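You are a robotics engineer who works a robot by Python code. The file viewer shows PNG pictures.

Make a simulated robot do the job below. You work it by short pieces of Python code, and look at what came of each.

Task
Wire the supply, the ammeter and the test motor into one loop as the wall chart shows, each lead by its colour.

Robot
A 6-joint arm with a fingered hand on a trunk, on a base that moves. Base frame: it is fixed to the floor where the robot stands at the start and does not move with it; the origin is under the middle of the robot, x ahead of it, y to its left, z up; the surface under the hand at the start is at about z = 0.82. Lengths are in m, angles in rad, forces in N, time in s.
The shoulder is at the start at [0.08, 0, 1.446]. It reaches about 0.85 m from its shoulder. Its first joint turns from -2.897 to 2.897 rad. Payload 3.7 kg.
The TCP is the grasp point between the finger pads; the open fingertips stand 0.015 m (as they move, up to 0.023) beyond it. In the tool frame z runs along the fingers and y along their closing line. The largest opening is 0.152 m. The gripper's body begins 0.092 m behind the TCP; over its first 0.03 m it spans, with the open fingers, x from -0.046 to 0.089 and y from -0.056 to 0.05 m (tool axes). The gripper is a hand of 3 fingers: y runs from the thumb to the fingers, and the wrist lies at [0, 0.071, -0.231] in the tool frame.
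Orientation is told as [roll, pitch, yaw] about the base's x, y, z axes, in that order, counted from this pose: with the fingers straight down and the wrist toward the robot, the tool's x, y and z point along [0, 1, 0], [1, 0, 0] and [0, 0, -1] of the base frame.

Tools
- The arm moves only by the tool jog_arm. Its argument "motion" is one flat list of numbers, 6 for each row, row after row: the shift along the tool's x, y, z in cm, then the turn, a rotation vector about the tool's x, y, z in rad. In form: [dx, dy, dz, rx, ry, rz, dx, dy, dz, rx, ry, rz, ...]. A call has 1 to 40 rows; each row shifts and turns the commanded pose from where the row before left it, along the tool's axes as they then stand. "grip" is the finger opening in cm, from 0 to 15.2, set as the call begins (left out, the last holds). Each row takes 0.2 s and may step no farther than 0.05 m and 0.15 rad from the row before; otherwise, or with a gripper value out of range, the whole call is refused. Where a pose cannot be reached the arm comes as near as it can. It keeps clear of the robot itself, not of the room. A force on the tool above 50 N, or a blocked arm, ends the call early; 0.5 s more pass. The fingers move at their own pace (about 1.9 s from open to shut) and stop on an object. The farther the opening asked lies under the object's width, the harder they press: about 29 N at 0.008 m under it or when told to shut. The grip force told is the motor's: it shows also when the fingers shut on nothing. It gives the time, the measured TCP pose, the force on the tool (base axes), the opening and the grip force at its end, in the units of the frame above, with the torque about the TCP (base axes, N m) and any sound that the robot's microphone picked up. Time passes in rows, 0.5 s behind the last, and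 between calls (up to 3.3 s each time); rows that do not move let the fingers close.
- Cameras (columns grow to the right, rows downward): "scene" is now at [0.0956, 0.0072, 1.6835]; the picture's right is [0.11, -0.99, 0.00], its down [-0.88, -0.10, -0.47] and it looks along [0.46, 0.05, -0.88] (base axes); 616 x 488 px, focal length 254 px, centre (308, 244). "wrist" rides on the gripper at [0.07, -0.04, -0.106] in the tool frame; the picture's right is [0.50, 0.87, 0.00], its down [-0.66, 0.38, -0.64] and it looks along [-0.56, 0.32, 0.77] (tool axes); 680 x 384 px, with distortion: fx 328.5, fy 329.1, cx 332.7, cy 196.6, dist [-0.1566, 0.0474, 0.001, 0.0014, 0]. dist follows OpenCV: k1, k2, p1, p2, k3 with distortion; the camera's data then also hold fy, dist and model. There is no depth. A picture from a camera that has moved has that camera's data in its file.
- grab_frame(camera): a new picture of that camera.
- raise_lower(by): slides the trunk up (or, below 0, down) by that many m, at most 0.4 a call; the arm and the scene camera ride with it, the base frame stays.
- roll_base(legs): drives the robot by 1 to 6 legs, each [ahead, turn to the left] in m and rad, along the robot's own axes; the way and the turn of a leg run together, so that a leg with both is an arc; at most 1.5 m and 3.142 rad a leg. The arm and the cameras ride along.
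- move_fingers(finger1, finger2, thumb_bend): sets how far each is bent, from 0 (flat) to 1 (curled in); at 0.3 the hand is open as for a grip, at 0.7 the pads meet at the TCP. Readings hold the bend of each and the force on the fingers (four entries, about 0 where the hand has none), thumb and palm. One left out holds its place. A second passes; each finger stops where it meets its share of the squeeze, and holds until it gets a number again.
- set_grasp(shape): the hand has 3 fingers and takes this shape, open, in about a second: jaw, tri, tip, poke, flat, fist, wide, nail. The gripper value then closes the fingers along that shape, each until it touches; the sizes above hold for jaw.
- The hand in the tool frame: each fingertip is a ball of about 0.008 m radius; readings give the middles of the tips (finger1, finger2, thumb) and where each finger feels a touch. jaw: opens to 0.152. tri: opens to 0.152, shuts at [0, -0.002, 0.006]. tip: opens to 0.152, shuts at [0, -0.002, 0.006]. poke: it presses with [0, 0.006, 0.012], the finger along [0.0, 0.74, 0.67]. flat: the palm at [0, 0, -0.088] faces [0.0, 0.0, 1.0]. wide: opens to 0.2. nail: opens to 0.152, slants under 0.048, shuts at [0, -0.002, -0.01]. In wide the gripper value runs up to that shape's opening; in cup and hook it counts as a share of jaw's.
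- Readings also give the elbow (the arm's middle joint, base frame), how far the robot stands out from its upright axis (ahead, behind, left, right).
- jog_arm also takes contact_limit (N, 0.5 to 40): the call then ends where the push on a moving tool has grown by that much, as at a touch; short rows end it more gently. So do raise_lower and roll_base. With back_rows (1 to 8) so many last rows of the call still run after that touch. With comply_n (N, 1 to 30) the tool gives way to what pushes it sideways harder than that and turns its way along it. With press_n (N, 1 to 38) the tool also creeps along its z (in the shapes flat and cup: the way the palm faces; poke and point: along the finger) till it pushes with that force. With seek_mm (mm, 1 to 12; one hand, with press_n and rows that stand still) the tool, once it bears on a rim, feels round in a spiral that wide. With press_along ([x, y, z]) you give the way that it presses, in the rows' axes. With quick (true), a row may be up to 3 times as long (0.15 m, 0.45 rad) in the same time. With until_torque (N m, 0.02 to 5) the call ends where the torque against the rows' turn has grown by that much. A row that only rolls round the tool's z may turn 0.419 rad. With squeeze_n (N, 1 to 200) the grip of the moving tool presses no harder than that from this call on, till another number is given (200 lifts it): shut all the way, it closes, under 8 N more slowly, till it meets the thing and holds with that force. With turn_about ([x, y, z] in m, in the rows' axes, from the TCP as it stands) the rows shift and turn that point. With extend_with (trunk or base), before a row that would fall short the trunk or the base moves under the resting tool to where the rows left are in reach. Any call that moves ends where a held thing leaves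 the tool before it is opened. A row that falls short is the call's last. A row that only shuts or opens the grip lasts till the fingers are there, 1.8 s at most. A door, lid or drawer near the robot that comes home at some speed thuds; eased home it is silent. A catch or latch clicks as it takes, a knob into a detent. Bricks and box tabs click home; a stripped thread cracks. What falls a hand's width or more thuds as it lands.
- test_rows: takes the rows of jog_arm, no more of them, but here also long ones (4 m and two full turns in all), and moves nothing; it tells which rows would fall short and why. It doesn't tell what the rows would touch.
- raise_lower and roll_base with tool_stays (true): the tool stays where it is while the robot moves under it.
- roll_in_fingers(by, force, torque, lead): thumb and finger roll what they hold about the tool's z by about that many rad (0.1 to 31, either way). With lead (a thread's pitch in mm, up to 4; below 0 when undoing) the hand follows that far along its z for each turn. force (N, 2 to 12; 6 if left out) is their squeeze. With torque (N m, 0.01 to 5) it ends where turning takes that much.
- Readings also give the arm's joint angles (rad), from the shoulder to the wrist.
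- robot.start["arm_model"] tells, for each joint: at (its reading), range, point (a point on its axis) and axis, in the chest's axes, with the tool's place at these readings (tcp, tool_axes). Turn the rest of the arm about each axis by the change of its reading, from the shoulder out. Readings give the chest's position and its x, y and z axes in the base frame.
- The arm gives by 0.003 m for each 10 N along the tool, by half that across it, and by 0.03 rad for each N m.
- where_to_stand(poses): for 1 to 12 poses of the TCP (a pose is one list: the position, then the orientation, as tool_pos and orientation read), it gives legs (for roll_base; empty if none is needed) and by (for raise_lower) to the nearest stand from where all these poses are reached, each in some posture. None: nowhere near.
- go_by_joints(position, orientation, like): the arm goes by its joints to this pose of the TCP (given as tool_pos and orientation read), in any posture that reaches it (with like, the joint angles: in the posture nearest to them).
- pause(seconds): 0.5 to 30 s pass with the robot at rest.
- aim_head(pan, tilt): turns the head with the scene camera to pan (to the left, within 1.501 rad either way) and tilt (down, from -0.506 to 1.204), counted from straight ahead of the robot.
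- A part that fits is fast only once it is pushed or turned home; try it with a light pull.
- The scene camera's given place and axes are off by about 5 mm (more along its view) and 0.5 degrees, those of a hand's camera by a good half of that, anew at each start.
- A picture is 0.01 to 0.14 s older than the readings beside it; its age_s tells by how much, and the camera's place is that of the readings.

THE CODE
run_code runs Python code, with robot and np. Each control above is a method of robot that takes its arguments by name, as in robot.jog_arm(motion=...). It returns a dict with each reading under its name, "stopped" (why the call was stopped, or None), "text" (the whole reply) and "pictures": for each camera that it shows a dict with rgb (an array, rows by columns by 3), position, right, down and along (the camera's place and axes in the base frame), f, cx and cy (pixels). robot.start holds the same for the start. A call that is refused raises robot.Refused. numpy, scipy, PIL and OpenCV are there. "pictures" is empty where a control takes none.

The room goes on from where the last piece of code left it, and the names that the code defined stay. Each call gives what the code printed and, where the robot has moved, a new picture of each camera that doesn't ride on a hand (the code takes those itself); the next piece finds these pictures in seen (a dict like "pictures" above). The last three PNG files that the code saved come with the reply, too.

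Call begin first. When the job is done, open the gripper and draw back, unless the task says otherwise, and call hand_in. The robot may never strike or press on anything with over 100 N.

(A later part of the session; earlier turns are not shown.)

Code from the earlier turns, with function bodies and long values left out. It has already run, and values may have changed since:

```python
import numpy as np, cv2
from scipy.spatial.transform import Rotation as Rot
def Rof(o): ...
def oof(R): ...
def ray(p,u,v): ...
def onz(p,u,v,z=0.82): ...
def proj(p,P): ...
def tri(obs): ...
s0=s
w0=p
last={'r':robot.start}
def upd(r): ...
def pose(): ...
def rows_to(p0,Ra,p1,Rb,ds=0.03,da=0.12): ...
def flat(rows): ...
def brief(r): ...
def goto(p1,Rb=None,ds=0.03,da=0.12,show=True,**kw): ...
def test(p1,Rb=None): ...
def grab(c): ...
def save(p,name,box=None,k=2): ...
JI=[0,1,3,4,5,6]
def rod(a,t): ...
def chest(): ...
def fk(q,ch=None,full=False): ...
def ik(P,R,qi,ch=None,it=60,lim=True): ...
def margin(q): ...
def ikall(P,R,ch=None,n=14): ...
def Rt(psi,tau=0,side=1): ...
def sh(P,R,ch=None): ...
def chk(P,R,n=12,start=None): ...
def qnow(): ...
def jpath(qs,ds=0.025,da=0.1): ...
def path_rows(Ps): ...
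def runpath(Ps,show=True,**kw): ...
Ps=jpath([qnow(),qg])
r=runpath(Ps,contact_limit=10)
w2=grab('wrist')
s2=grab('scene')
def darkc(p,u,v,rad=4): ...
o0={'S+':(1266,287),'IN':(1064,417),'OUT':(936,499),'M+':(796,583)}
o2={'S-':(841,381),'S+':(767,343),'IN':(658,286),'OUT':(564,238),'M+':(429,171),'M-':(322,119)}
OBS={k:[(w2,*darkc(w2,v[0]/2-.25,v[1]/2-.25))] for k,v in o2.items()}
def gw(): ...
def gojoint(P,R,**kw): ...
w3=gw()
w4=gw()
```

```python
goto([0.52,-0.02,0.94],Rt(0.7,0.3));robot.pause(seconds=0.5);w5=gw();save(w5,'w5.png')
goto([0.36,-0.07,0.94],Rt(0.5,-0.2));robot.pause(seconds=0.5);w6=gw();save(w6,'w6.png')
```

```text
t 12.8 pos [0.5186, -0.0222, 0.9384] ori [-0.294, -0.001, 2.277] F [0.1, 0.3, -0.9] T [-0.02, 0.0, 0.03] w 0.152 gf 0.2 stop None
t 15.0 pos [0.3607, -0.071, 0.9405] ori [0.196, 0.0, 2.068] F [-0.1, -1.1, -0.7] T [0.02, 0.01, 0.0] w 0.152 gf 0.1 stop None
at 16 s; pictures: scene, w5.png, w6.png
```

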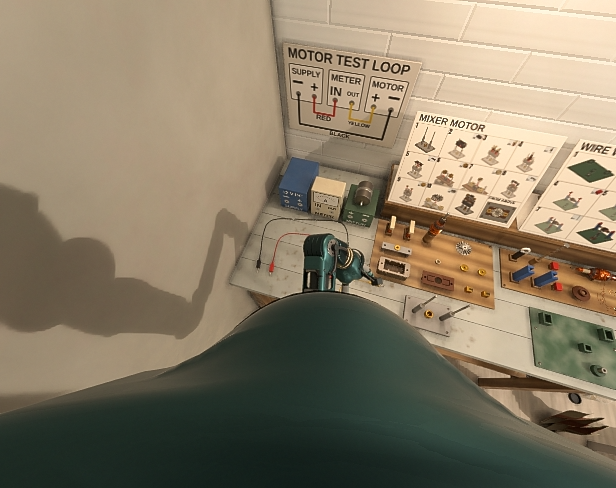

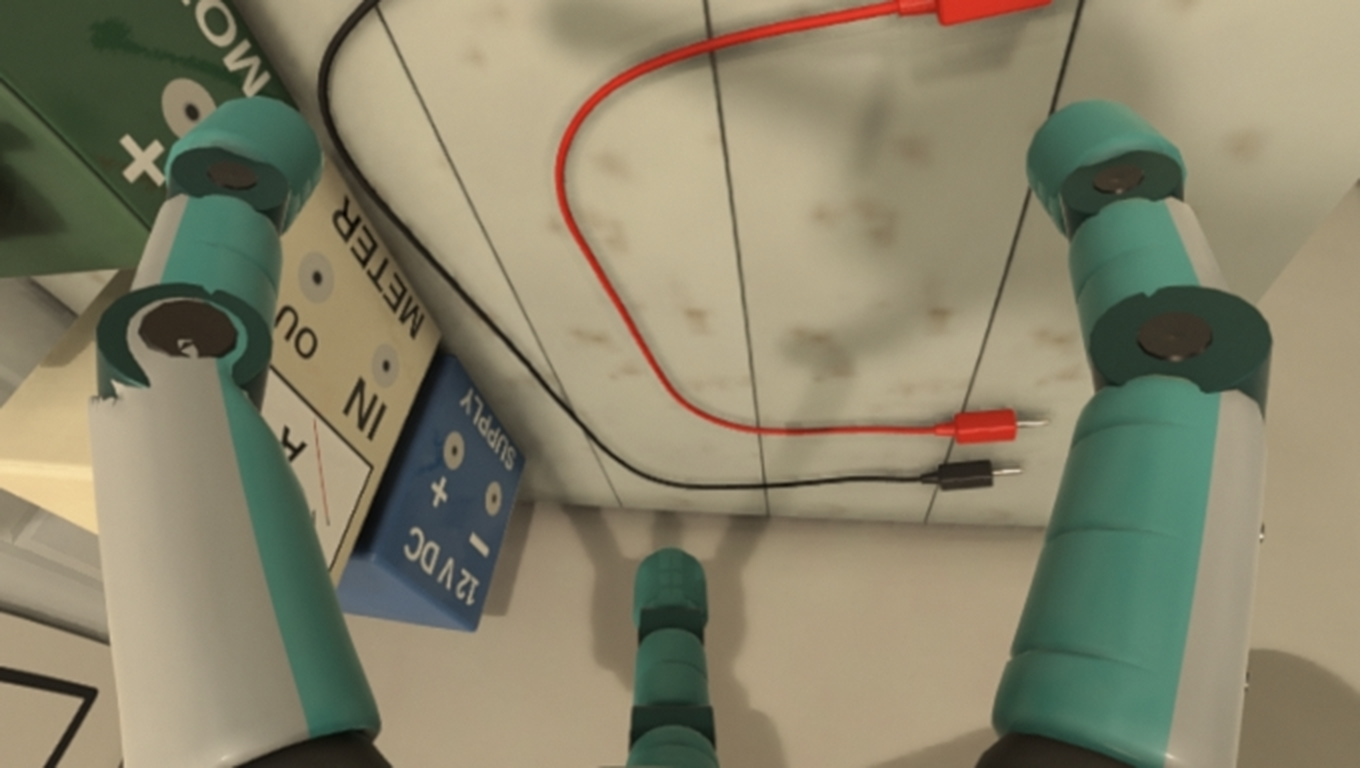

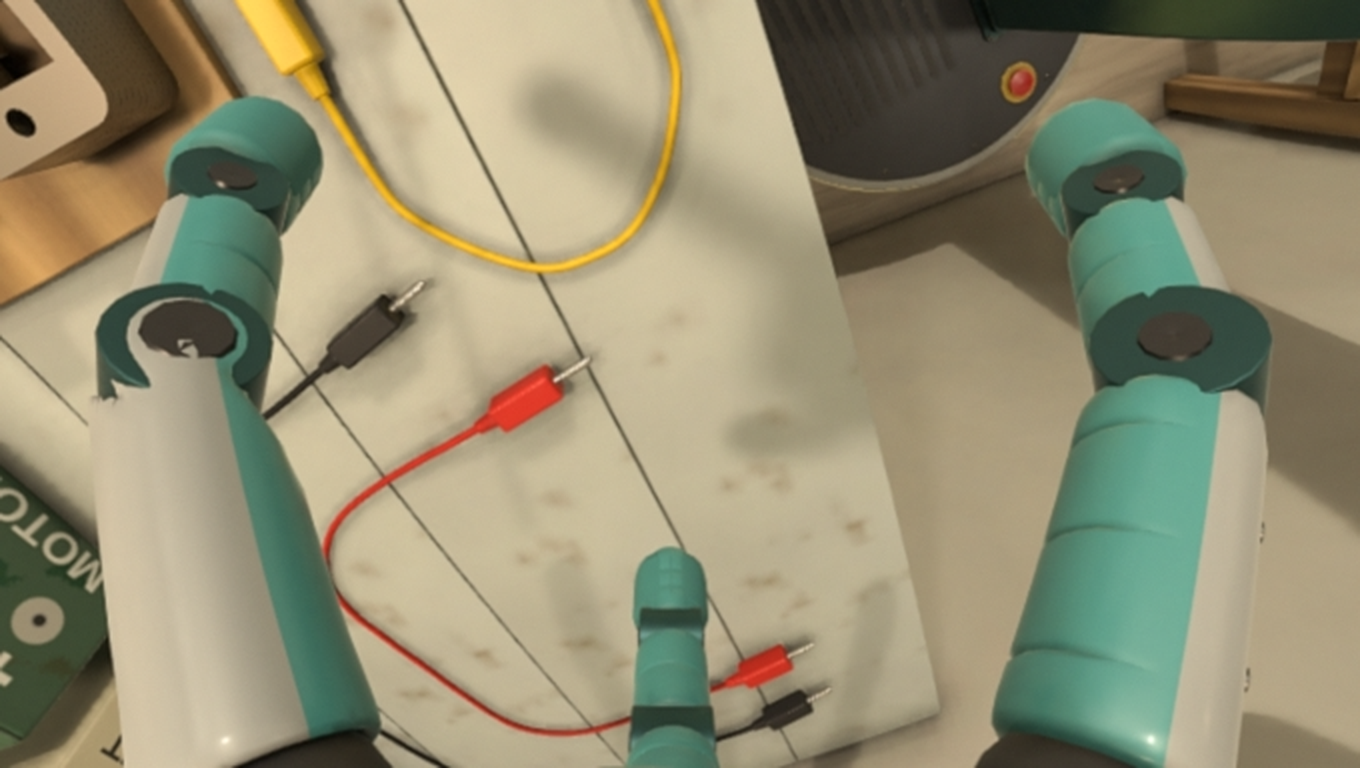

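```python
from scipy.optimize import least_squares
o3={'S-':(781,430),'S+':(682,385),'IN':(531,316),'OUT':(404,259),'M-':(76,113)}
o4={'S-':(970,509),'S+':(901,477),'IN':(792,426),'OUT':(693,380),'M+':(542,311),'M-':(414,253)}
o5={'S-':(493,497),'S+':(454,450),'IN':(386,365),'OUT':(317,277),'M+':(192,110)}
o6={'M+':(39,620)}
for w,o in [(w3,o3),(w4,o4),(w5,o5),(w6,o6)]:
    for k,v in o.items(): OBS[k].append((w,*darkc(w,v[0]/2-.25,v[1]/2-.25,4 if w is not w5 else 3)))
h=lambda w,u,v:(w,u/2-.25,v/2-.25)
EX={'bR':[h(w0,298,337),h(w6,426,283)],'rL':[h(w5,1046,423),h(w6,812,646)],'bL':[h(w5,1020,470),h(w6,830,690)]}
CAL=np.zeros(6)
def cal(p,c=None):
    c=CAL if c is None else c
    Rc=np.stack([p['right'],p['down'],p['along']],1);U,_,Vt=np.linalg.svd(Rc);Rc=U@Vt
    q=dict(p);q['position']=np.array(p['position'])+Rc@c[:3]
    Rn=Rc@Rot.from_rotvec(c[3:]).as_matrix();q['right'],q['down'],q['along']=Rn.T
    return q
def BA(O):
    ks=list(O);X0=np.array([tri(O[k])[0] for k in ks])
    def res(x):
        out=[]
        for i,k in enumerate(ks):
            for p,u,v in O[k]: out+=list((proj(cal(p,x[:6]),x[6+3*i:9+3*i])[0]-[u,v])/0.5)
        return np.r_[out,x[:3]/0.003,x[3:6]/0.005]
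    s=least_squares(res,np.r_[np.zeros(6),X0.ravel()],x_scale=0.001,loss='soft_l1')
    print('cal',s.x[:6],'rms px',np.sqrt(np.mean(s.fun[:-6]**2))*.5,'sd',np.sqrt(np.diag(np.linalg.inv(s.jac.T@s.jac)))[:9])
    return s.x[:6],{k:s.x[6+3*i:9+3*i] for i,k in enumerate(ks)}
CAL,PTS=BA({**OBS,**EX})
for k,v in PTS.items():print(k,v,tri([(cal(p),u,v_) for p,u,v_ in {**OBS,**EX}[k]])[1])
for a,b in [('S-','S+'),('IN','OUT'),('M+','M-'),('S-','M-')]:
    d=PTS[a]-PTS[b];print(a,b,np.linalg.norm(d),np.arctan2(d[1],d[0])-np.pi/2)
save(w6,'a.png',(140,120,320,230),7)
```

```text
cal [-0.0018 -0.0024 -0.001  -0.0013 -0.0006 -0.0052] rms px 0.5212385200784783 sd [0.0008 0.0008 0.0007 0.0025 0.0022 0.0015 0.0016 0.0012 0.0014]
S- [0.7205 0.1706 0.862 ] [array([0.4, 0.7]), array([-0.5, -1. ]), array([ 0. , -0.3]), array([-0.2,  0.4])]
S+ [0.7104 0.115  0.8621] [array([0.3, 0.7]), array([-0.3,  0.3]), array([-0.2, -1. ]), array([ 0.1, -0.4]), array([-0.4,  0.4])]
IN [0.6957 0.0409 0.8629] [array([0.1, 0.7]), array([0.2, 0.1]), array([-0.3, -1.2]), array([ 0.3, -0.5]), array([-0.4,  0.5])]
OUT [ 0.685  -0.0148  0.8633] [array([-0.2,  0.6]), array([0.5, 0.1]), array([-0.3, -1.3]), array([ 0.3, -0.4]), array([-0.3,  0.6])]
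M+ [ 0.6705 -0.0882  0.8641] [array([-0.5,  0.5]), array([0.1, 0.3]), array([ 0.7, -0.4]), array([0.2, 1. ]), array([ 0.2, -1.2])]
M- [ 0.6626 -0.1443  0.8639] [array([-0.6,  0.9]), array([ 0.3, -0.9]), array([ 0.3, -0.3])]
bR [ 0.4393 -0.0959  0.8288] [array([0.1, 0.2]), array([ 0.2, -0. ])]
rL [0.4113 0.1851 0.8252] [array([-0.1,  0.6]), array([-0.1, -0.5])]
bL [0.4206 0.2351 0.8236] [array([-0.1,  0.7]), array([-0.2, -0.7])]
S- S+ 0.056434101539347886 -0.1798421849262677
IN OUT 0.05673131409973129 -0.19013513762102918
M+ M- 0.05669330239835636 -0.14076801472383682
S- M- 0.320162426965859 -0.181869982864848
at 16 s; pictures: a.png
```

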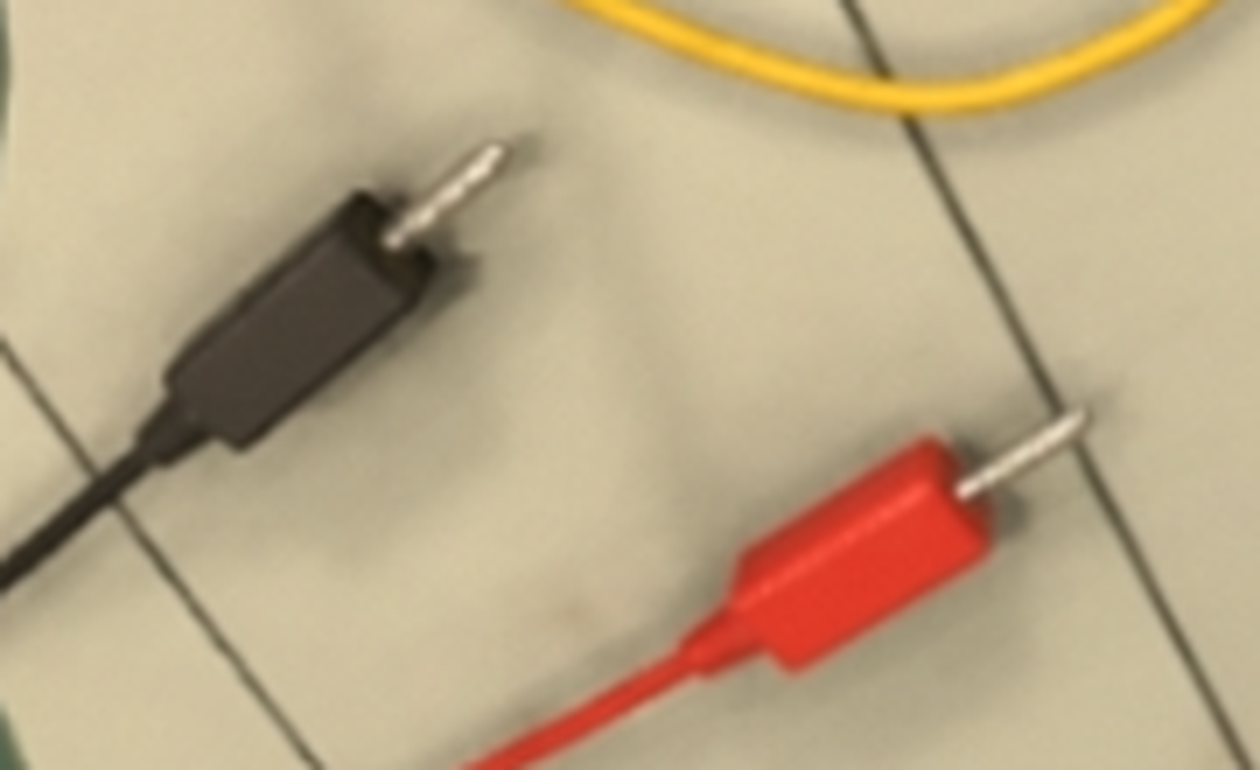

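```python
def ft(r): print('w',r['grip_width'],'bend',r['bend'],'tips',r['fingertips'],'ff',r['finger forces'])
Z=[0]*6
def grip(g,n=1,**kw):
    r=upd(robot.jog_arm(motion=Z*n,grip=g,**kw));ft(r);return r
goto([0.45,0.03,0.95],Rt(0.2,0.4))
ims=[]
for shp in ['jaw','tip','nail']:
    r=upd(robot.set_grasp(shape=shp));print(shp)
    for g in [4,2.4,1.4,0.5]:
        grip(g)
        if g==1.4:
            p=gw();save(p,f'h_{shp}.png')
```

```text
t 17.2 pos [0.4507, 0.033, 0.9495] ori [-0.399, 0.001, 1.769] F [-0.4, -0.2, -0.6] T [-0.01, -0.01, 0.04] w 0.152 gf 0.0 stop None
jaw
w 0.0391 bend [0.63, 0.63, 0.6] tips [[0.0198, 0.0117, 0.0039], [-0.0196, 0.0117, 0.0039], [-0.0001, -0.0259, 0.0046]] ff [0.0, 0.0, 0.1, 0.0, 0.0, 0.0]
w 0.0234 bend [0.71, 0.71, 0.64] tips [[0.0079, 0.0047, 0.0021], [-0.0084, 0.0056, 0.0015], [0.0002, -0.014, 0.0023]] ff [0.0, 0.0, 0.1, 0.0, 0.1, 0.0]
w 0.0138 bend [0.71, 0.71, 0.67] tips [[0.0058, 0.0038, 0.0032], [-0.007, 0.0038, 0.002], [-0.0008, -0.0094, 0.0032]] ff [0.0, 0.0, 0.0, 0.1, 0.0, 0.1]
w 0.0057 bend [0.71, 0.71, 0.69] tips [[0.0063, 0.0038, 0.0046], [-0.0069, 0.0044, 0.0043], [0.0008, -0.0092, 0.005]] ff [0.1, 0.0, 0.0, 0.0, 0.0, 0.0]
tip
w 0.041 bend [0.61, 0.61, 0.59] tips [[0.0214, 0.0127, 0.0049], [-0.022, 0.0128, 0.0052], [-0.0006, -0.0293, 0.0054]] ff [0.0, 0.0, 0.0, 0.0, 0.0, 0.0]
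w 0.0254 bend [0.64, 0.64, 0.63] tips [[0.0176, 0.0101, 0.0055], [-0.0178, 0.01, 0.0057], [0.0002, -0.0194, 0.006]] ff [0.0, 0.0, 0.0, 0.0, 0.1, 0.0]
w 0.0137 bend [0.67, 0.67, 0.66] tips [[0.0114, 0.0067, 0.0058], [-0.0134, 0.0067, 0.0067], [-0.0001, -0.0153, 0.006]] ff [0.0, 0.0, 0.0, 0.0, 0.0, 0.0]
w 0.0056 bend [0.69, 0.69, 0.69] tips [[0.0087, 0.005, 0.0064], [-0.009, 0.0046, 0.0058], [0.0001, -0.0093, 0.006]] ff [0.0, 0.0, 0.0, 0.0, 0.1, 0.0]
nail
w 0.0386 bend [0.65, 0.65, 0.51] tips [[0.0237, 0.0148, -0.0102], [-0.0237, 0.0133, -0.0102], [-0.0001, -0.0279, -0.0102]] ff [0.1, 0.0, 0.0, 0.1, 0.0, 0.0]
w 0.0231 bend [0.72, 0.72, 0.56] tips [[0.0157, 0.0091, -0.0115], [-0.0149, 0.0086, -0.0123], [-0.0001, -0.0183, -0.0104]] ff [0.0, 0.1, 0.0, 0.0, 0.0, 0.0]
w 0.0135 bend [0.74, 0.74, 0.59] tips [[0.0111, 0.0064, -0.0121], [-0.0111, 0.0059, -0.0119], [-0.0002, -0.0141, -0.011]] ff [0.0, 0.1, 0.0, 0.1, 0.1, 0.1]
w 0.0039 bend [0.74, 0.74, 0.61] tips [[0.0091, 0.0049, -0.0101], [-0.0089, 0.0047, -0.0096], [0.0004, -0.0112, -0.0102]] ff [0.0, 0.1, 0.0, 0.0, 0.1, 0.1]
at 39 s; pictures: scene, h_jaw.png, h_tip.png, h_nail.png
```

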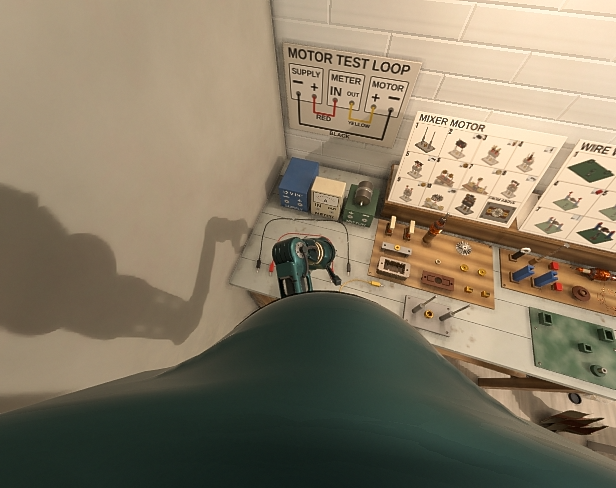

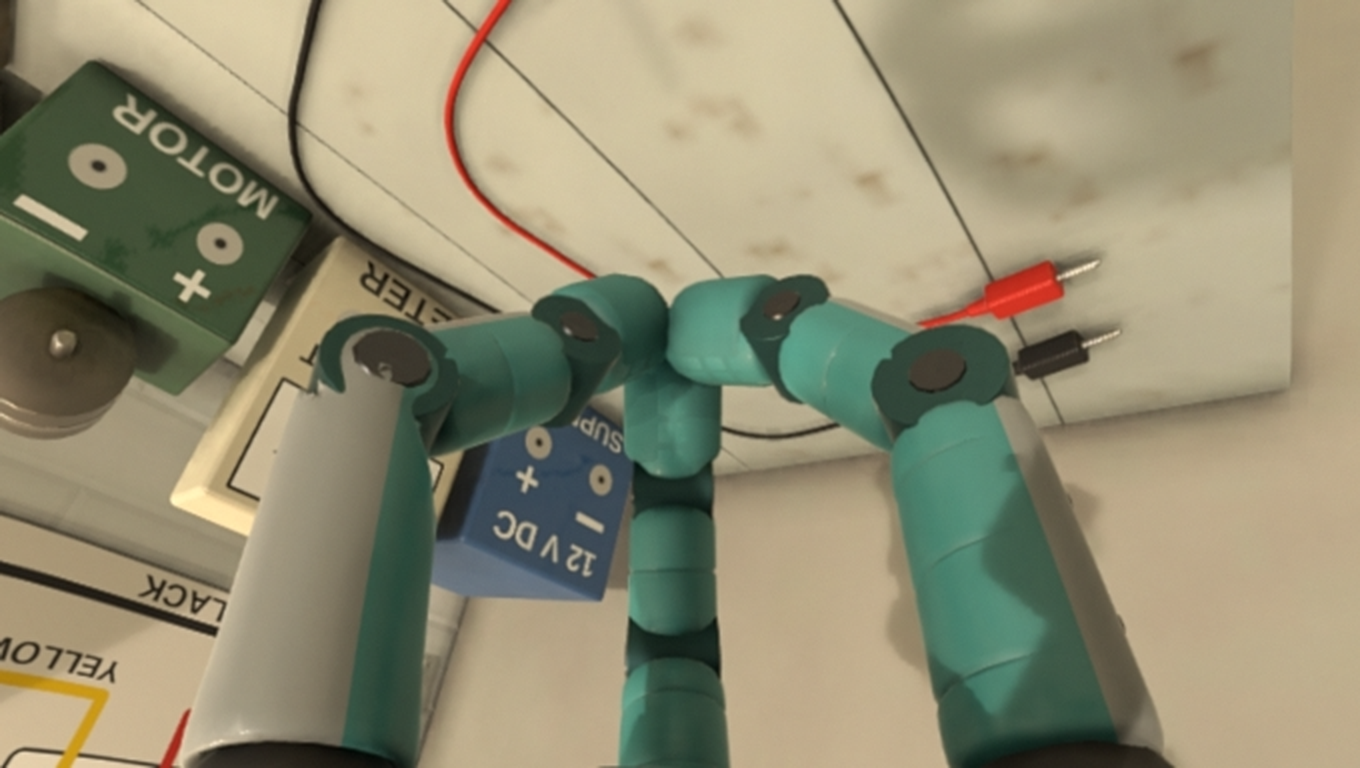

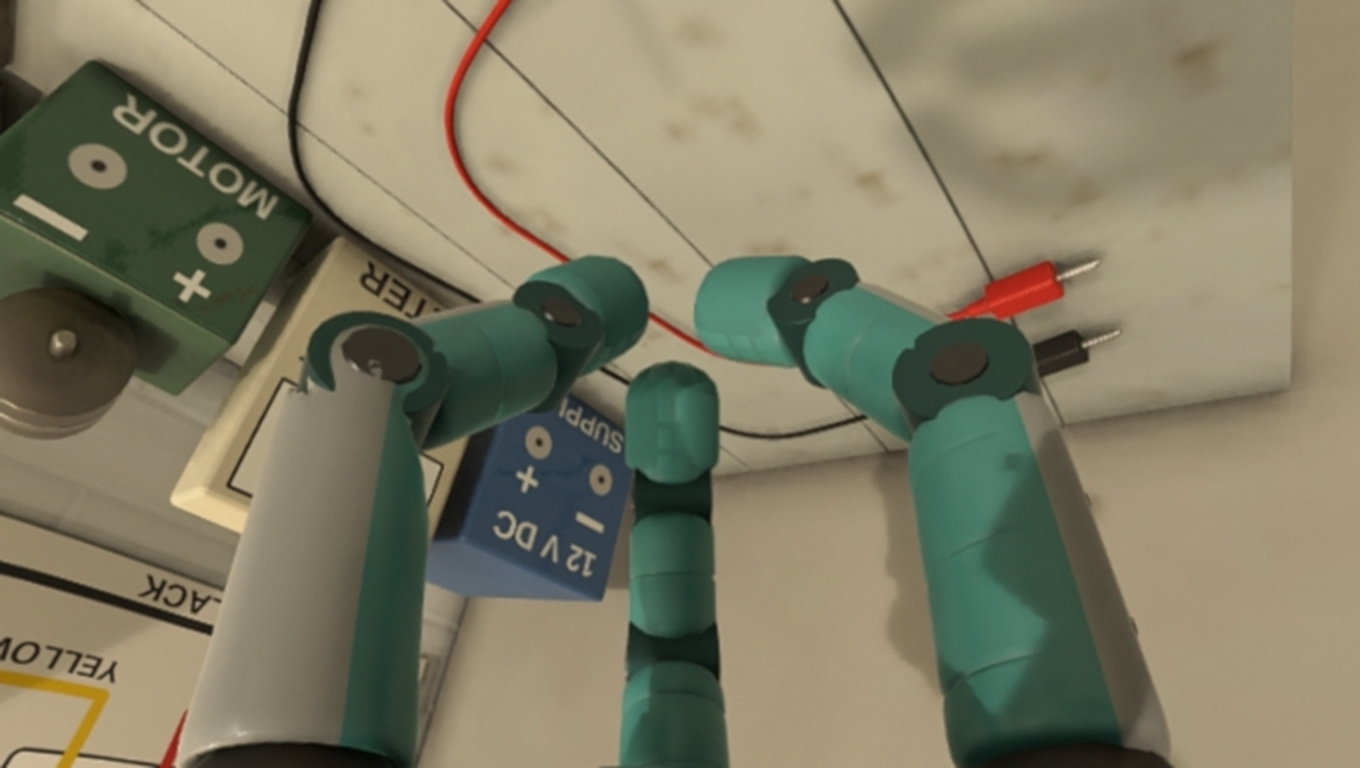

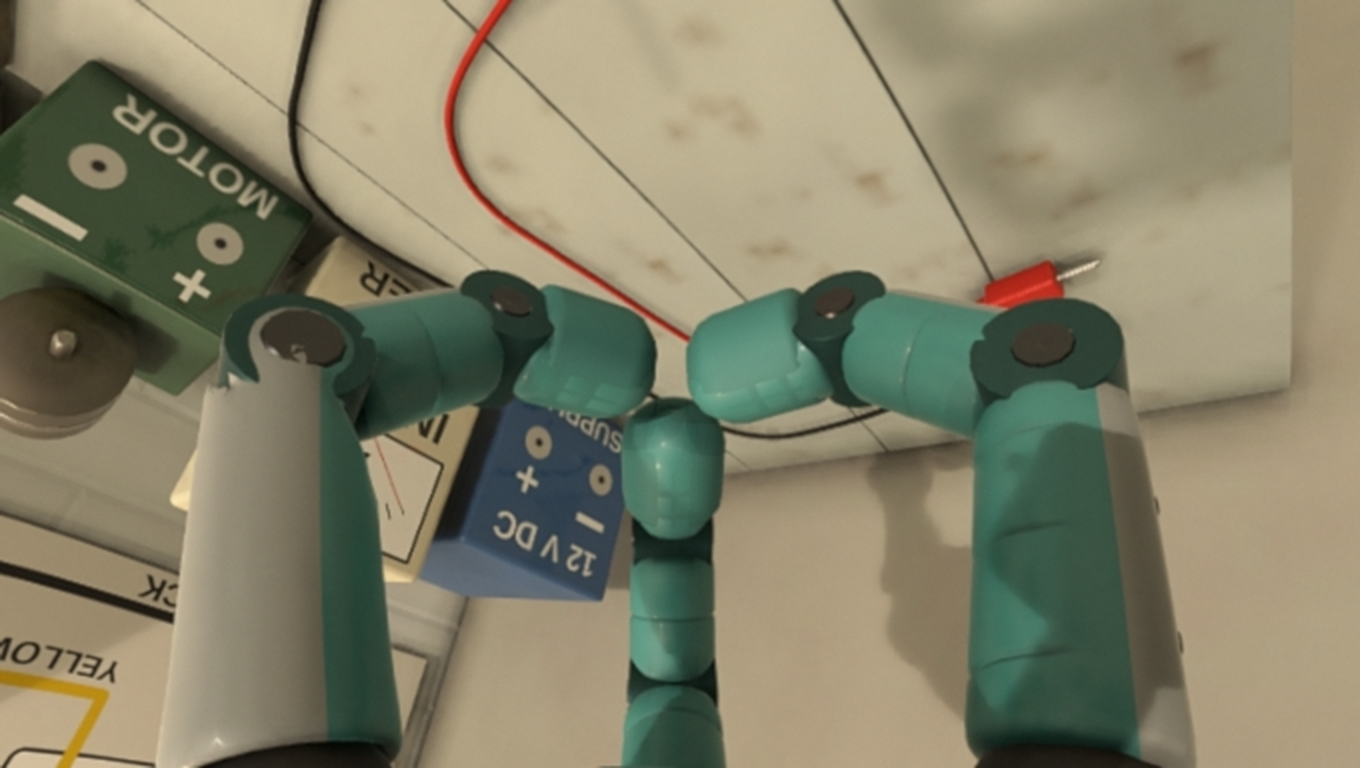

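```python
def tcam(p):
    c=cal(p);q=dict(c);R=p['tR']
    q['position']=R.T@(c['position']-p['tp'])
    for k in ['right','down','along']:q[k]=R.T@c[k]
    return q
TC=tcam(w6);print(TC['position'],TC['right'],TC['along'])
def fj(u,v,rad,off=0.0095):
    rad=np.array(rad);n=np.cross([0,0,1],rad);n=n*np.sign(n@TC['position'])
    o,d=ray(TC,u/2-.25,v/2-.25);X=o+d*(off-o@n)/(d@n);return round(X@rad,4),round(X[2],4)
th=[0,-1,0];f1=[0.866,0.5,0]
print('jaw',fj(580,325,th),fj(392,358,th),fj(783,303,f1),fj(937,368,f1))
print('tip',fj(562,311,th),fj(381,353,th),fj(810,287,f1),fj(959,361,f1))
print('nail',fj(511,300,th),fj(302,337,th),fj(835,299,f1),fj(1043,344,f1))
print('open',fj(232,175,th),fj(188,328,th),fj(1118,178,f1),fj(1174,335,f1))
c=cal(w6)
for n,(u,v) in dict(top1=(735,605),top2=(795,672),top3=(992,545),top4=(935,478)).items():
    print(n,onz(c,140+u/7-.43,120+v/7-.43,0.834))
print(onz(c,140+1088/7-.43,120+412/7-.43,0.827),onz(c,140+960/7-.43,120+492/7-.43,0.827))
```

```text
[ 0.0695 -0.0439 -0.1052] [0.5039 0.8637 0.0018] [-0.5582  0.3241  0.7638]
jaw (np.float64(0.0255), np.float64(-0.0154)) (np.float64(0.0495), np.float64(-0.0402)) (np.float64(0.0254), np.float64(-0.0081)) (np.float64(0.0435), np.float64(-0.0379))
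tip (np.float64(0.029), np.float64(-0.0138)) (np.float64(0.051), np.float64(-0.0401)) (np.float64(0.0307), np.float64(-0.007)) (np.float64(0.0464), np.float64(-0.0382))
nail (np.float64(0.0375), np.float64(-0.0171)) (np.float64(0.0602), np.float64(-0.043)) (np.float64(0.034), np.float64(-0.0135)) (np.float64(0.0565), np.float64(-0.0411))
open (np.float64(0.0827), np.float64(-0.0175)) (np.float64(0.0713), np.float64(-0.0488)) (np.float64(0.0807), np.float64(-0.0143)) (np.float64(0.0694), np.float64(-0.0478))
top1 [ 0.4528 -0.0416  0.834 ]
top2 [ 0.4529 -0.0307  0.834 ]
top3 [ 0.4243 -0.0313  0.834 ]
top4 [ 0.4244 -0.0418  0.834 ]
[ 0.408  -0.0359  0.827 ] [ 0.4258 -0.0359  0.827 ]
at 39 s; pictures: none, as the robot has not moved
```

```python
upd(robot.set_grasp(shape='tip'))
def mf(**k):
    r=upd(robot.move_fingers(**k));ft(r);return r
r=mf(finger1=1.0,finger2=0.5,thumb_bend=0.5)
r=mf(finger1=1.0);print(r['text'])
save(gw(),'a.png')
r=mf(finger2=0.6,thumb_bend=0.6)
r=mf(finger2=0.65,thumb_bend=0.65)
save(gw(),'b.png')
r=mf(finger2=0.75,thumb_bend=0.75)
save(gw(),'c.png')
```

```text
w 0.0404 bend [0.68, 0.48, 0.5] tips [[0.0113, 0.0067, 0.0043], [-0.0439, 0.0251, 0.0081], [-0.0005, -0.0474, 0.0065]] ff [0.0, 0.0, 0.0, 0.0, 0.0, 0.0]
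w 0.0393 bend [0.94, 0.5, 0.38] tips [[-0.0194, -0.0106, -0.035], [-0.0406, 0.0226, 0.0063], [0.0001, -0.042, 0.0055]] ff [0.0, 0.1, 0.1, 0.0, 0.0, 0.0]
clock: 42.2
tool_pos: [0.4503, 0.0326, 0.9495]
orientation: [-0.397, 0.001, 1.77]
contact_force: [-0.1, -0.5, 0.5]
mean force: [-0.14, 0.11, 0.16]
wrist_torque: [0.0, 0.01, -0.04]
grip_width: 0.0393
gripper_force: 0.0
shape: fingers
bend: [0.94, 0.5, 0.38]
finger forces: [0.0, 0.1, 0.1, 0.0, 0.0, 0.0]
fingertips: [[-0.0194, -0.0106, -0.035], [-0.0406, 0.0226, 0.0063], [0.0001, -0.042, 0.0055]]
joint angles: [-0.3, -0.035, 0.0, 1.962, -0.735, -1.6, -1.473]
elbow: [0.1019, 0.007, 1.1055]
trunk travel left (down, up): [-0.806, 0.034]
robot x, y, heading: [0.0001, 0.001, 0.0]
stands out: [0.501, 0.268, 0.304, 0.304]
chest position: [-0.0015, 0.0007, 1.4449]
chest axes: [[1.0, 0.0, 0.0], [0.0, 1.0, 0.0], [0.0, 0.0, 1.0]]
head pan, tilt: [0.11, 1.084]
w 0.0355 bend [1.0, 0.6, 0.61] tips [[-0.0185, -0.011, -0.0463], [-0.0241, 0.0134, 0.006], [-0.0002, -0.0191, -0.0013]] ff [0.0, 0.0, 0.1, 0.1, 0.0, 0.0]
w 0.0362 bend [1.0, 0.65, 0.66] tips [[-0.0185, -0.011, -0.0463], [-0.0146, 0.009, 0.0067], [0.0002, -0.0114, 0.0006]] ff [0.1, 0.1, 0.1, 0.1, 0.0, 0.0]
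w 0.0366 bend [1.0, 0.69, 0.73] tips [[-0.0185, -0.011, -0.0463], [-0.0092, 0.0046, 0.0052], [0.0004, -0.0012, -0.0006]] ff [0.0, 0.0, 0.0, 0.0, 0.0, 0.0]
at 45 s; pictures: scene, a.png, b.png, c.png
```

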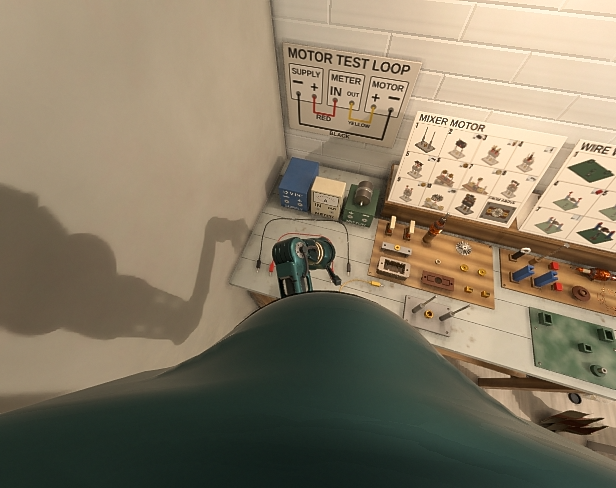

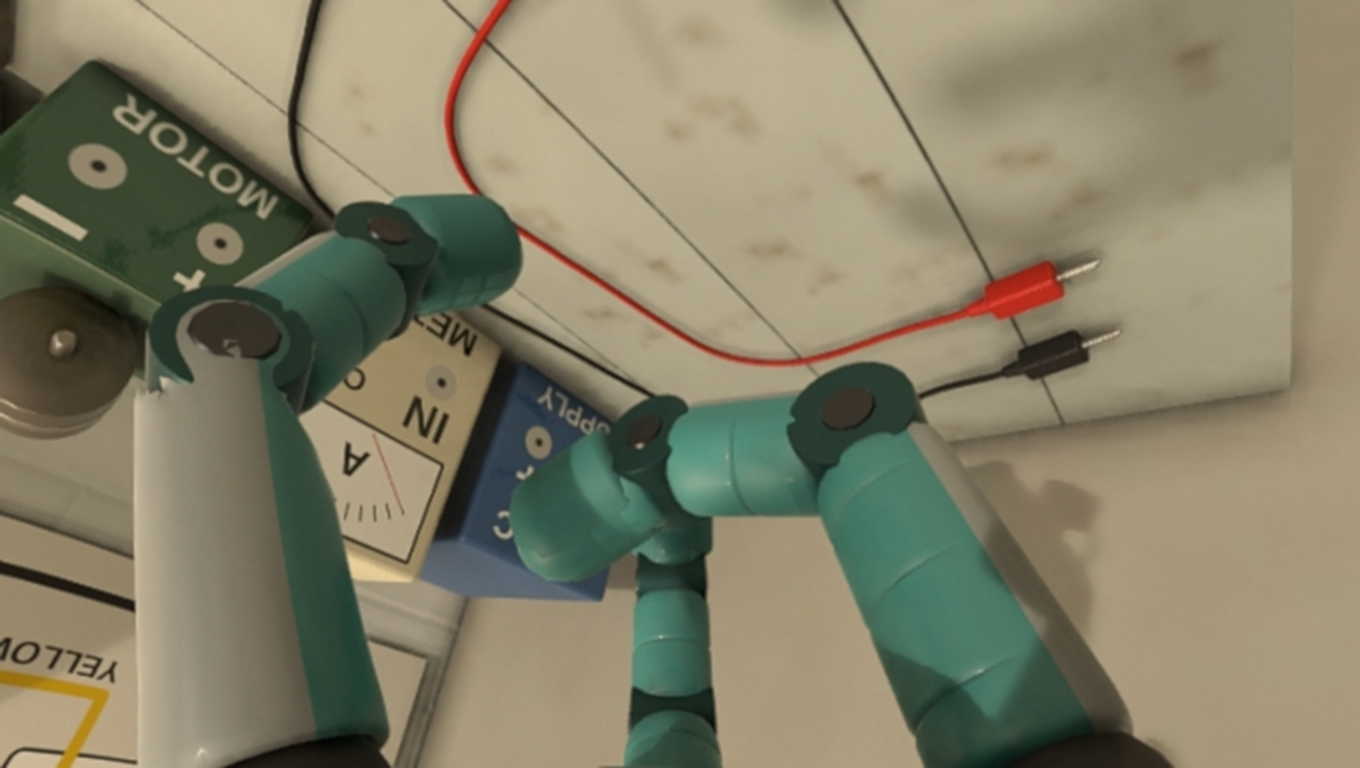

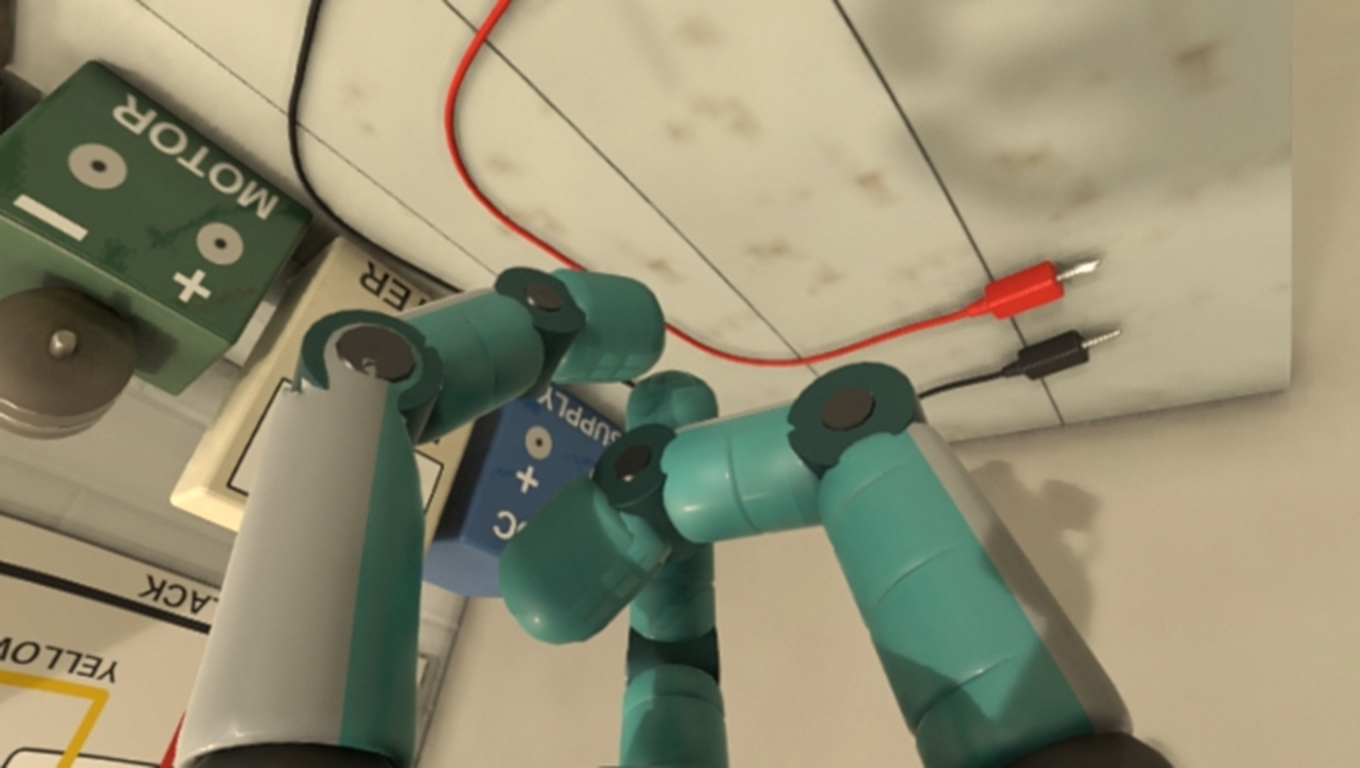

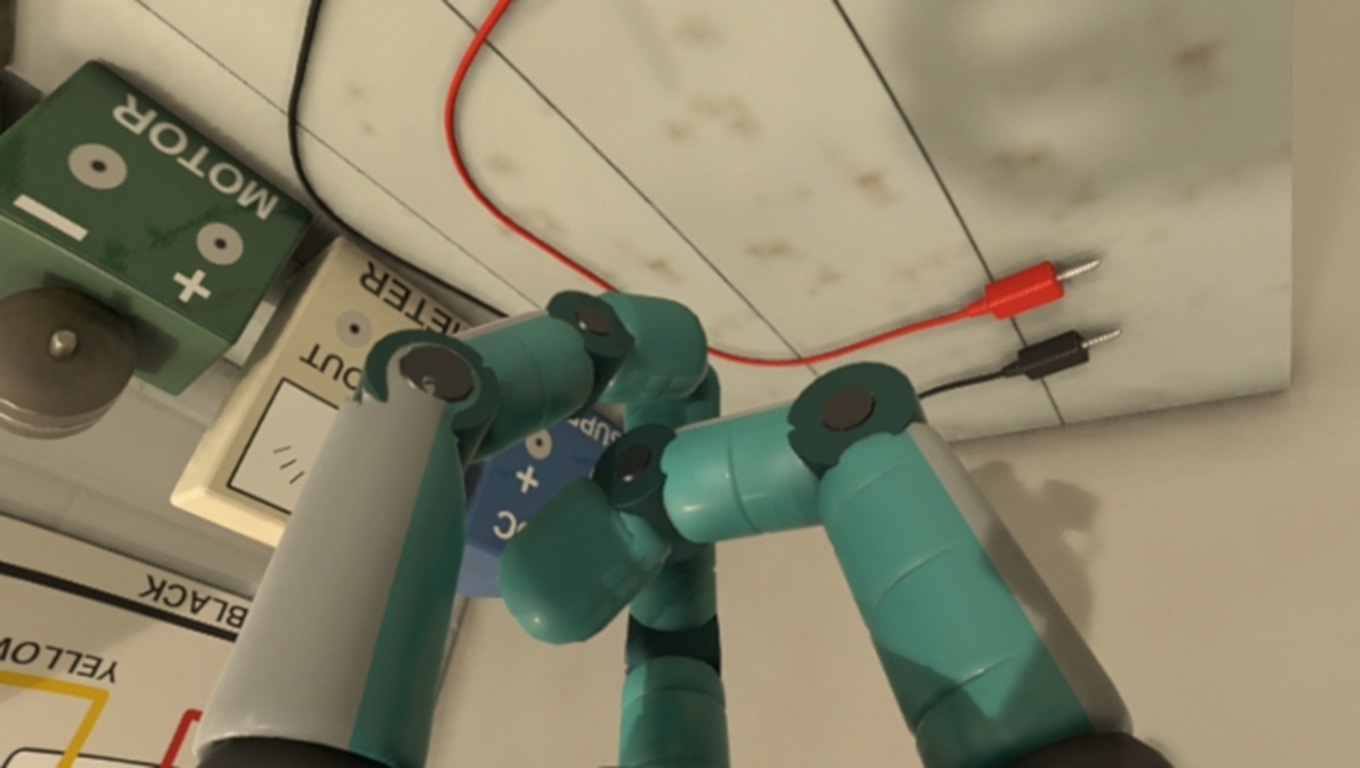

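```python
print('curl',fj(632,461,f1),fj(847,408,f1))
def Rg(psi,tau,al): return Rt(psi,tau)@Rot.from_rotvec([0,0,np.pi-np.radians(al)]).as_matrix()
U=np.array([np.cos(-0.175),np.sin(-0.175),0]);V=np.array([-U[1],U[0],0]);EZ=np.array([0,0,1.])
def best(P,R,ch):
    c=ikall(P,R,ch,8)
    if not c:return None
    q=max(c,key=margin);return (round(float(margin(q)),2),np.round(q[JI],1).tolist())
for dx,dz in [(0,-0.1),(0.08,-0.05)]:
  ch=(np.array([dx,0,1.4456+dz]),np.eye(3));print('chest',dx,dz)
  for al,tau in [(30,0.8),(270,0.8),(90,0.45),(210,0.45),(330,0.65),(180,0.6)]:
    print(al,tau,'S-',best(PTS['S-']-0.015*U,Rg(-0.175,tau,al),ch),'M-',best(PTS['M-']-0.015*U,Rg(-0.175,tau,al),ch),'regrasp',best([0.55,0,0.83],Rg(-0.175,tau,al),ch),'pick',best([0.45,0,0.83],Rg(np.pi,tau,al),ch))
```

```text
curl (np.float64(-0.0043), np.float64(-0.0319)) (np.float64(0.0305), np.float64(-0.0386))
chest 0 -0.1
30 0.8 S- (0.82, [-0.3, 0.7, 0.9, 0.5, -1.0, 1.1]) M- (0.56, [0.4, 0.5, 1.2, 0.7, -1.4, 0.6]) regrasp (0.67, [0.1, 0.1, 1.7, 0.6, -1.3, 0.8]) pick None
270 0.8 S- (0.58, [-0.5, 0.6, 0.6, -1.9, -0.7, -1.1]) M- (1.07, [0.3, 0.2, 1.3, 1.4, -0.1, 1.8]) regrasp (1.01, [-0.1, -0.1, 1.6, -1.7, -0.3, -1.5]) pick None
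90 0.45 S- None M- (0.3, [0.2, 0.9, 0.5, -0.0, -1.7, -0.1]) regrasp None pick None
210 0.45 S- None M- (0.99, [0.1, 0.5, 1.2, -0.8, -1.0, -1.7]) regrasp (0.7, [-0.2, 0.2, 1.5, -0.9, -1.3, -1.5]) pick None
330 0.65 S- (0.9, [-0.3, 0.6, 0.9, 0.4, -0.4, 2.1]) M- (1.01, [0.4, 0.4, 1.2, 1.0, -1.0, 1.3]) regrasp (0.9, [0.1, -0.0, 1.7, 0.8, -0.8, 1.6]) pick None
180 0.6 S- None M- (0.76, [0.1, 0.5, 1.2, -0.8, -1.2, -1.2]) regrasp (0.47, [-0.3, 0.2, 1.5, -0.9, -1.5, -1.0]) pick (0.1, [0.1, 0.8, 0.5, 0.7, -1.9, 1.7])
chest 0.08 -0.05
30 0.8 S- (1.06, [-0.3, 0.4, 1.2, 0.4, -1.0, 1.2]) M- (0.55, [0.5, 0.3, 1.4, 0.7, -1.5, 0.5]) regrasp (0.79, [0.1, -0.2, 1.7, 0.6, -1.2, 0.7]) pick (0.21, [-0.1, 0.5, 0.9, -0.5, -1.8, -2.2])
270 0.8 S- (0.81, [-0.6, 0.4, 0.8, -1.8, -0.8, -1.2]) M- (0.77, [0.4, 0.0, 1.4, 2.1, -0.2, 1.0]) regrasp (0.74, [-0.2, -0.3, 1.5, -2.1, -0.5, -0.9]) pick None
90 0.45 S- None M- (0.14, [0.3, 0.6, 1.1, -0.0, -1.9, -0.1]) regrasp (0.05, [-0.0, 0.2, 1.6, 0.1, -2.0, 0.2]) pick None
210 0.45 S- (0.42, [-0.5, 0.8, 0.5, -1.0, -1.3, -0.9]) M- (1.04, [0.2, 0.2, 1.4, -0.8, -1.0, -1.7]) regrasp (0.73, [-0.3, -0.0, 1.6, -1.0, -1.3, -1.3]) pick None
330 0.65 S- (0.81, [-0.4, 0.3, 1.2, 0.3, -0.4, 2.2]) M- (0.97, [0.5, 0.2, 1.4, 1.1, -1.0, 1.2]) regrasp (0.88, [0.1, -0.2, 1.7, 1.0, -0.7, 1.3]) pick None
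180 0.6 S- None M- (0.8, [0.1, 0.2, 1.4, -0.8, -1.2, -1.2]) regrasp (0.5, [-0.3, -0.0, 1.6, -0.9, -1.5, -0.8]) pick (0.01, [0.2, 0.4, 1.0, 0.7, -2.0, 1.7])
at 45 s; pictures: none, as the robot has not moved
```

```python
r=mf(finger2=0.4,thumb_bend=0.4)
r=mf(finger1=0.4);r=mf(finger1=0.4)
r=mf(thumb_bend=1.0);r=mf(thumb_bend=1.0)
for b in [0.5,0.55,0.6,0.65]:
    r=mf(finger1=b,finger2=b)
save(gw(),'a.png')
r=mf(finger1=0.75,finger2=0.75)
def uv(P): P=np.array(P);return np.array([P@U,P@V,P[2]])
def xyz(u,v,z): return u*U+v*V+z*EZ
for k,v in PTS.items():print(k,uv(v))
print('table corner',uv(onz(cal(w6),940/2,715/2)),'edge',uv(onz(cal(w6),758/2,0)))
print('left edge',uv(onz(cal(w5),1040/2,527/2)),uv(onz(cal(w5),620/2,507/2)))
# wall corner line
for w,pts in [(w2,[(722,520),(708,570)]),(w4,[(783,670),(768,760)]),(s0,[((200+300/4)*2,(30+50/4)*2),((200+345/4)*2,(30+490/4)*2)])]:
    for u_,v_ in pts:
        o,d=ray(cal(w) if w is not s0 else w,u_/2,v_/2);o=uv(o);d=uv(d)
        print([np.round(o+d*(uu-o[0])/d[0],3) for uu in (0.90,0.94)])
```

```text
w 0.0567 bend [1.0, 0.43, 0.35] tips [[-0.0185, -0.011, -0.0463], [-0.0505, 0.0285, 0.0082], [-0.0001, -0.0571, 0.0041]] ff [0.0, 0.0, 0.0, 0.0, 0.1, 0.0]
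w 0.0587 bend [0.68, 0.4, 0.43] tips [[0.0163, 0.0092, -0.003], [-0.0557, 0.0339, 0.0067], [-0.0002, -0.0619, 0.0043]] ff [0.1, 0.0, 0.1, 0.0, 0.0, 0.0]
w 0.0981 bend [0.4, 0.4, 0.42] tips [[0.0563, 0.033, 0.006], [-0.0557, 0.0339, 0.0067], [0.0004, -0.0641, 0.006]] ff [0.0, 0.0, 0.1, 0.1, 0.1, 0.0]
w 0.0495 bend [0.4, 0.4, 0.78] tips [[0.0563, 0.033, 0.006], [-0.0557, 0.0339, 0.0067], [0.0001, 0.0163, -0.0213]] ff [0.1, 0.0, 0.0, 0.0, 0.1, 0.1]
w 0.0604 bend [0.4, 0.4, 1.0] tips [[0.0563, 0.033, 0.006], [-0.0557, 0.0339, 0.0067], [-0.0006, 0.028, -0.0429]] ff [0.1, 0.0, 0.0, 0.0, 0.1, 0.0]
w 0.0471 bend [0.5, 0.5, 1.0] tips [[0.0408, 0.023, 0.0054], [-0.04, 0.0228, 0.0064], [-0.0001, 0.0285, -0.0408]] ff [0.0, 0.0, 0.0, 0.0, 0.1, 0.1]
w 0.0422 bend [0.55, 0.55, 1.0] tips [[0.0319, 0.0171, 0.0074], [-0.0317, 0.0181, 0.0058], [-0.0001, 0.0298, -0.0407]] ff [0.1, 0.1, 0.0, 0.0, 0.1, 0.0]
w 0.0394 bend [0.6, 0.6, 1.0] tips [[0.0233, 0.0134, 0.0062], [-0.0243, 0.0138, 0.006], [-0.0001, 0.0298, -0.0407]] ff [0.0, 0.0, 0.0, 0.0, 0.0, 0.0]
w 0.0379 bend [0.65, 0.65, 1.0] tips [[0.016, 0.0093, 0.0055], [-0.0156, 0.009, 0.0064], [-0.0001, 0.0298, -0.0407]] ff [0.1, 0.0, 0.0, 0.0, 0.1, 0.0]
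w 0.0366 bend [0.71, 0.71, 1.0] tips [[0.0063, 0.0032, 0.0034], [-0.0058, 0.0034, 0.003], [-0.0002, 0.0296, -0.0421]] ff [0.0, 0.1, 0.0, 0.1, 0.0, 0.0]
S- [0.6798 0.2934 0.862 ]
S+ [0.6795 0.237  0.8621]
IN [0.6779 0.1614 0.8629]
OUT [0.6771 0.1047 0.8633]
M+ [0.6756 0.0299 0.8641]
M- [ 0.6776 -0.0268  0.8639]
bR [ 0.4493 -0.018   0.8288]
rL [0.3728 0.2539 0.8252]
bL [0.3732 0.3047 0.8236]
table corner [0.3097 0.3892 0.82  ] edge [ 0.3048 -0.0591  0.82  ]
left edge [0.3393 0.3851 0.82  ] [0.6282 0.382  0.82  ]
[array([0.9  , 0.357, 0.926]), array([0.94 , 0.379, 0.918])]
[array([0.9  , 0.357, 0.973]), array([0.94 , 0.379, 0.968])]
[array([0.9  , 0.345, 0.959]), array([0.94 , 0.375, 0.956])]
[array([0.9  , 0.348, 1.03 ]), array([0.94 , 0.377, 1.034])]
[array([0.9  , 0.361, 1.302]), array([0.94 , 0.377, 1.283])]
[array([0.9  , 0.358, 0.892]), array([0.94 , 0.375, 0.853])]
at 56 s; pictures: scene, a.png
```

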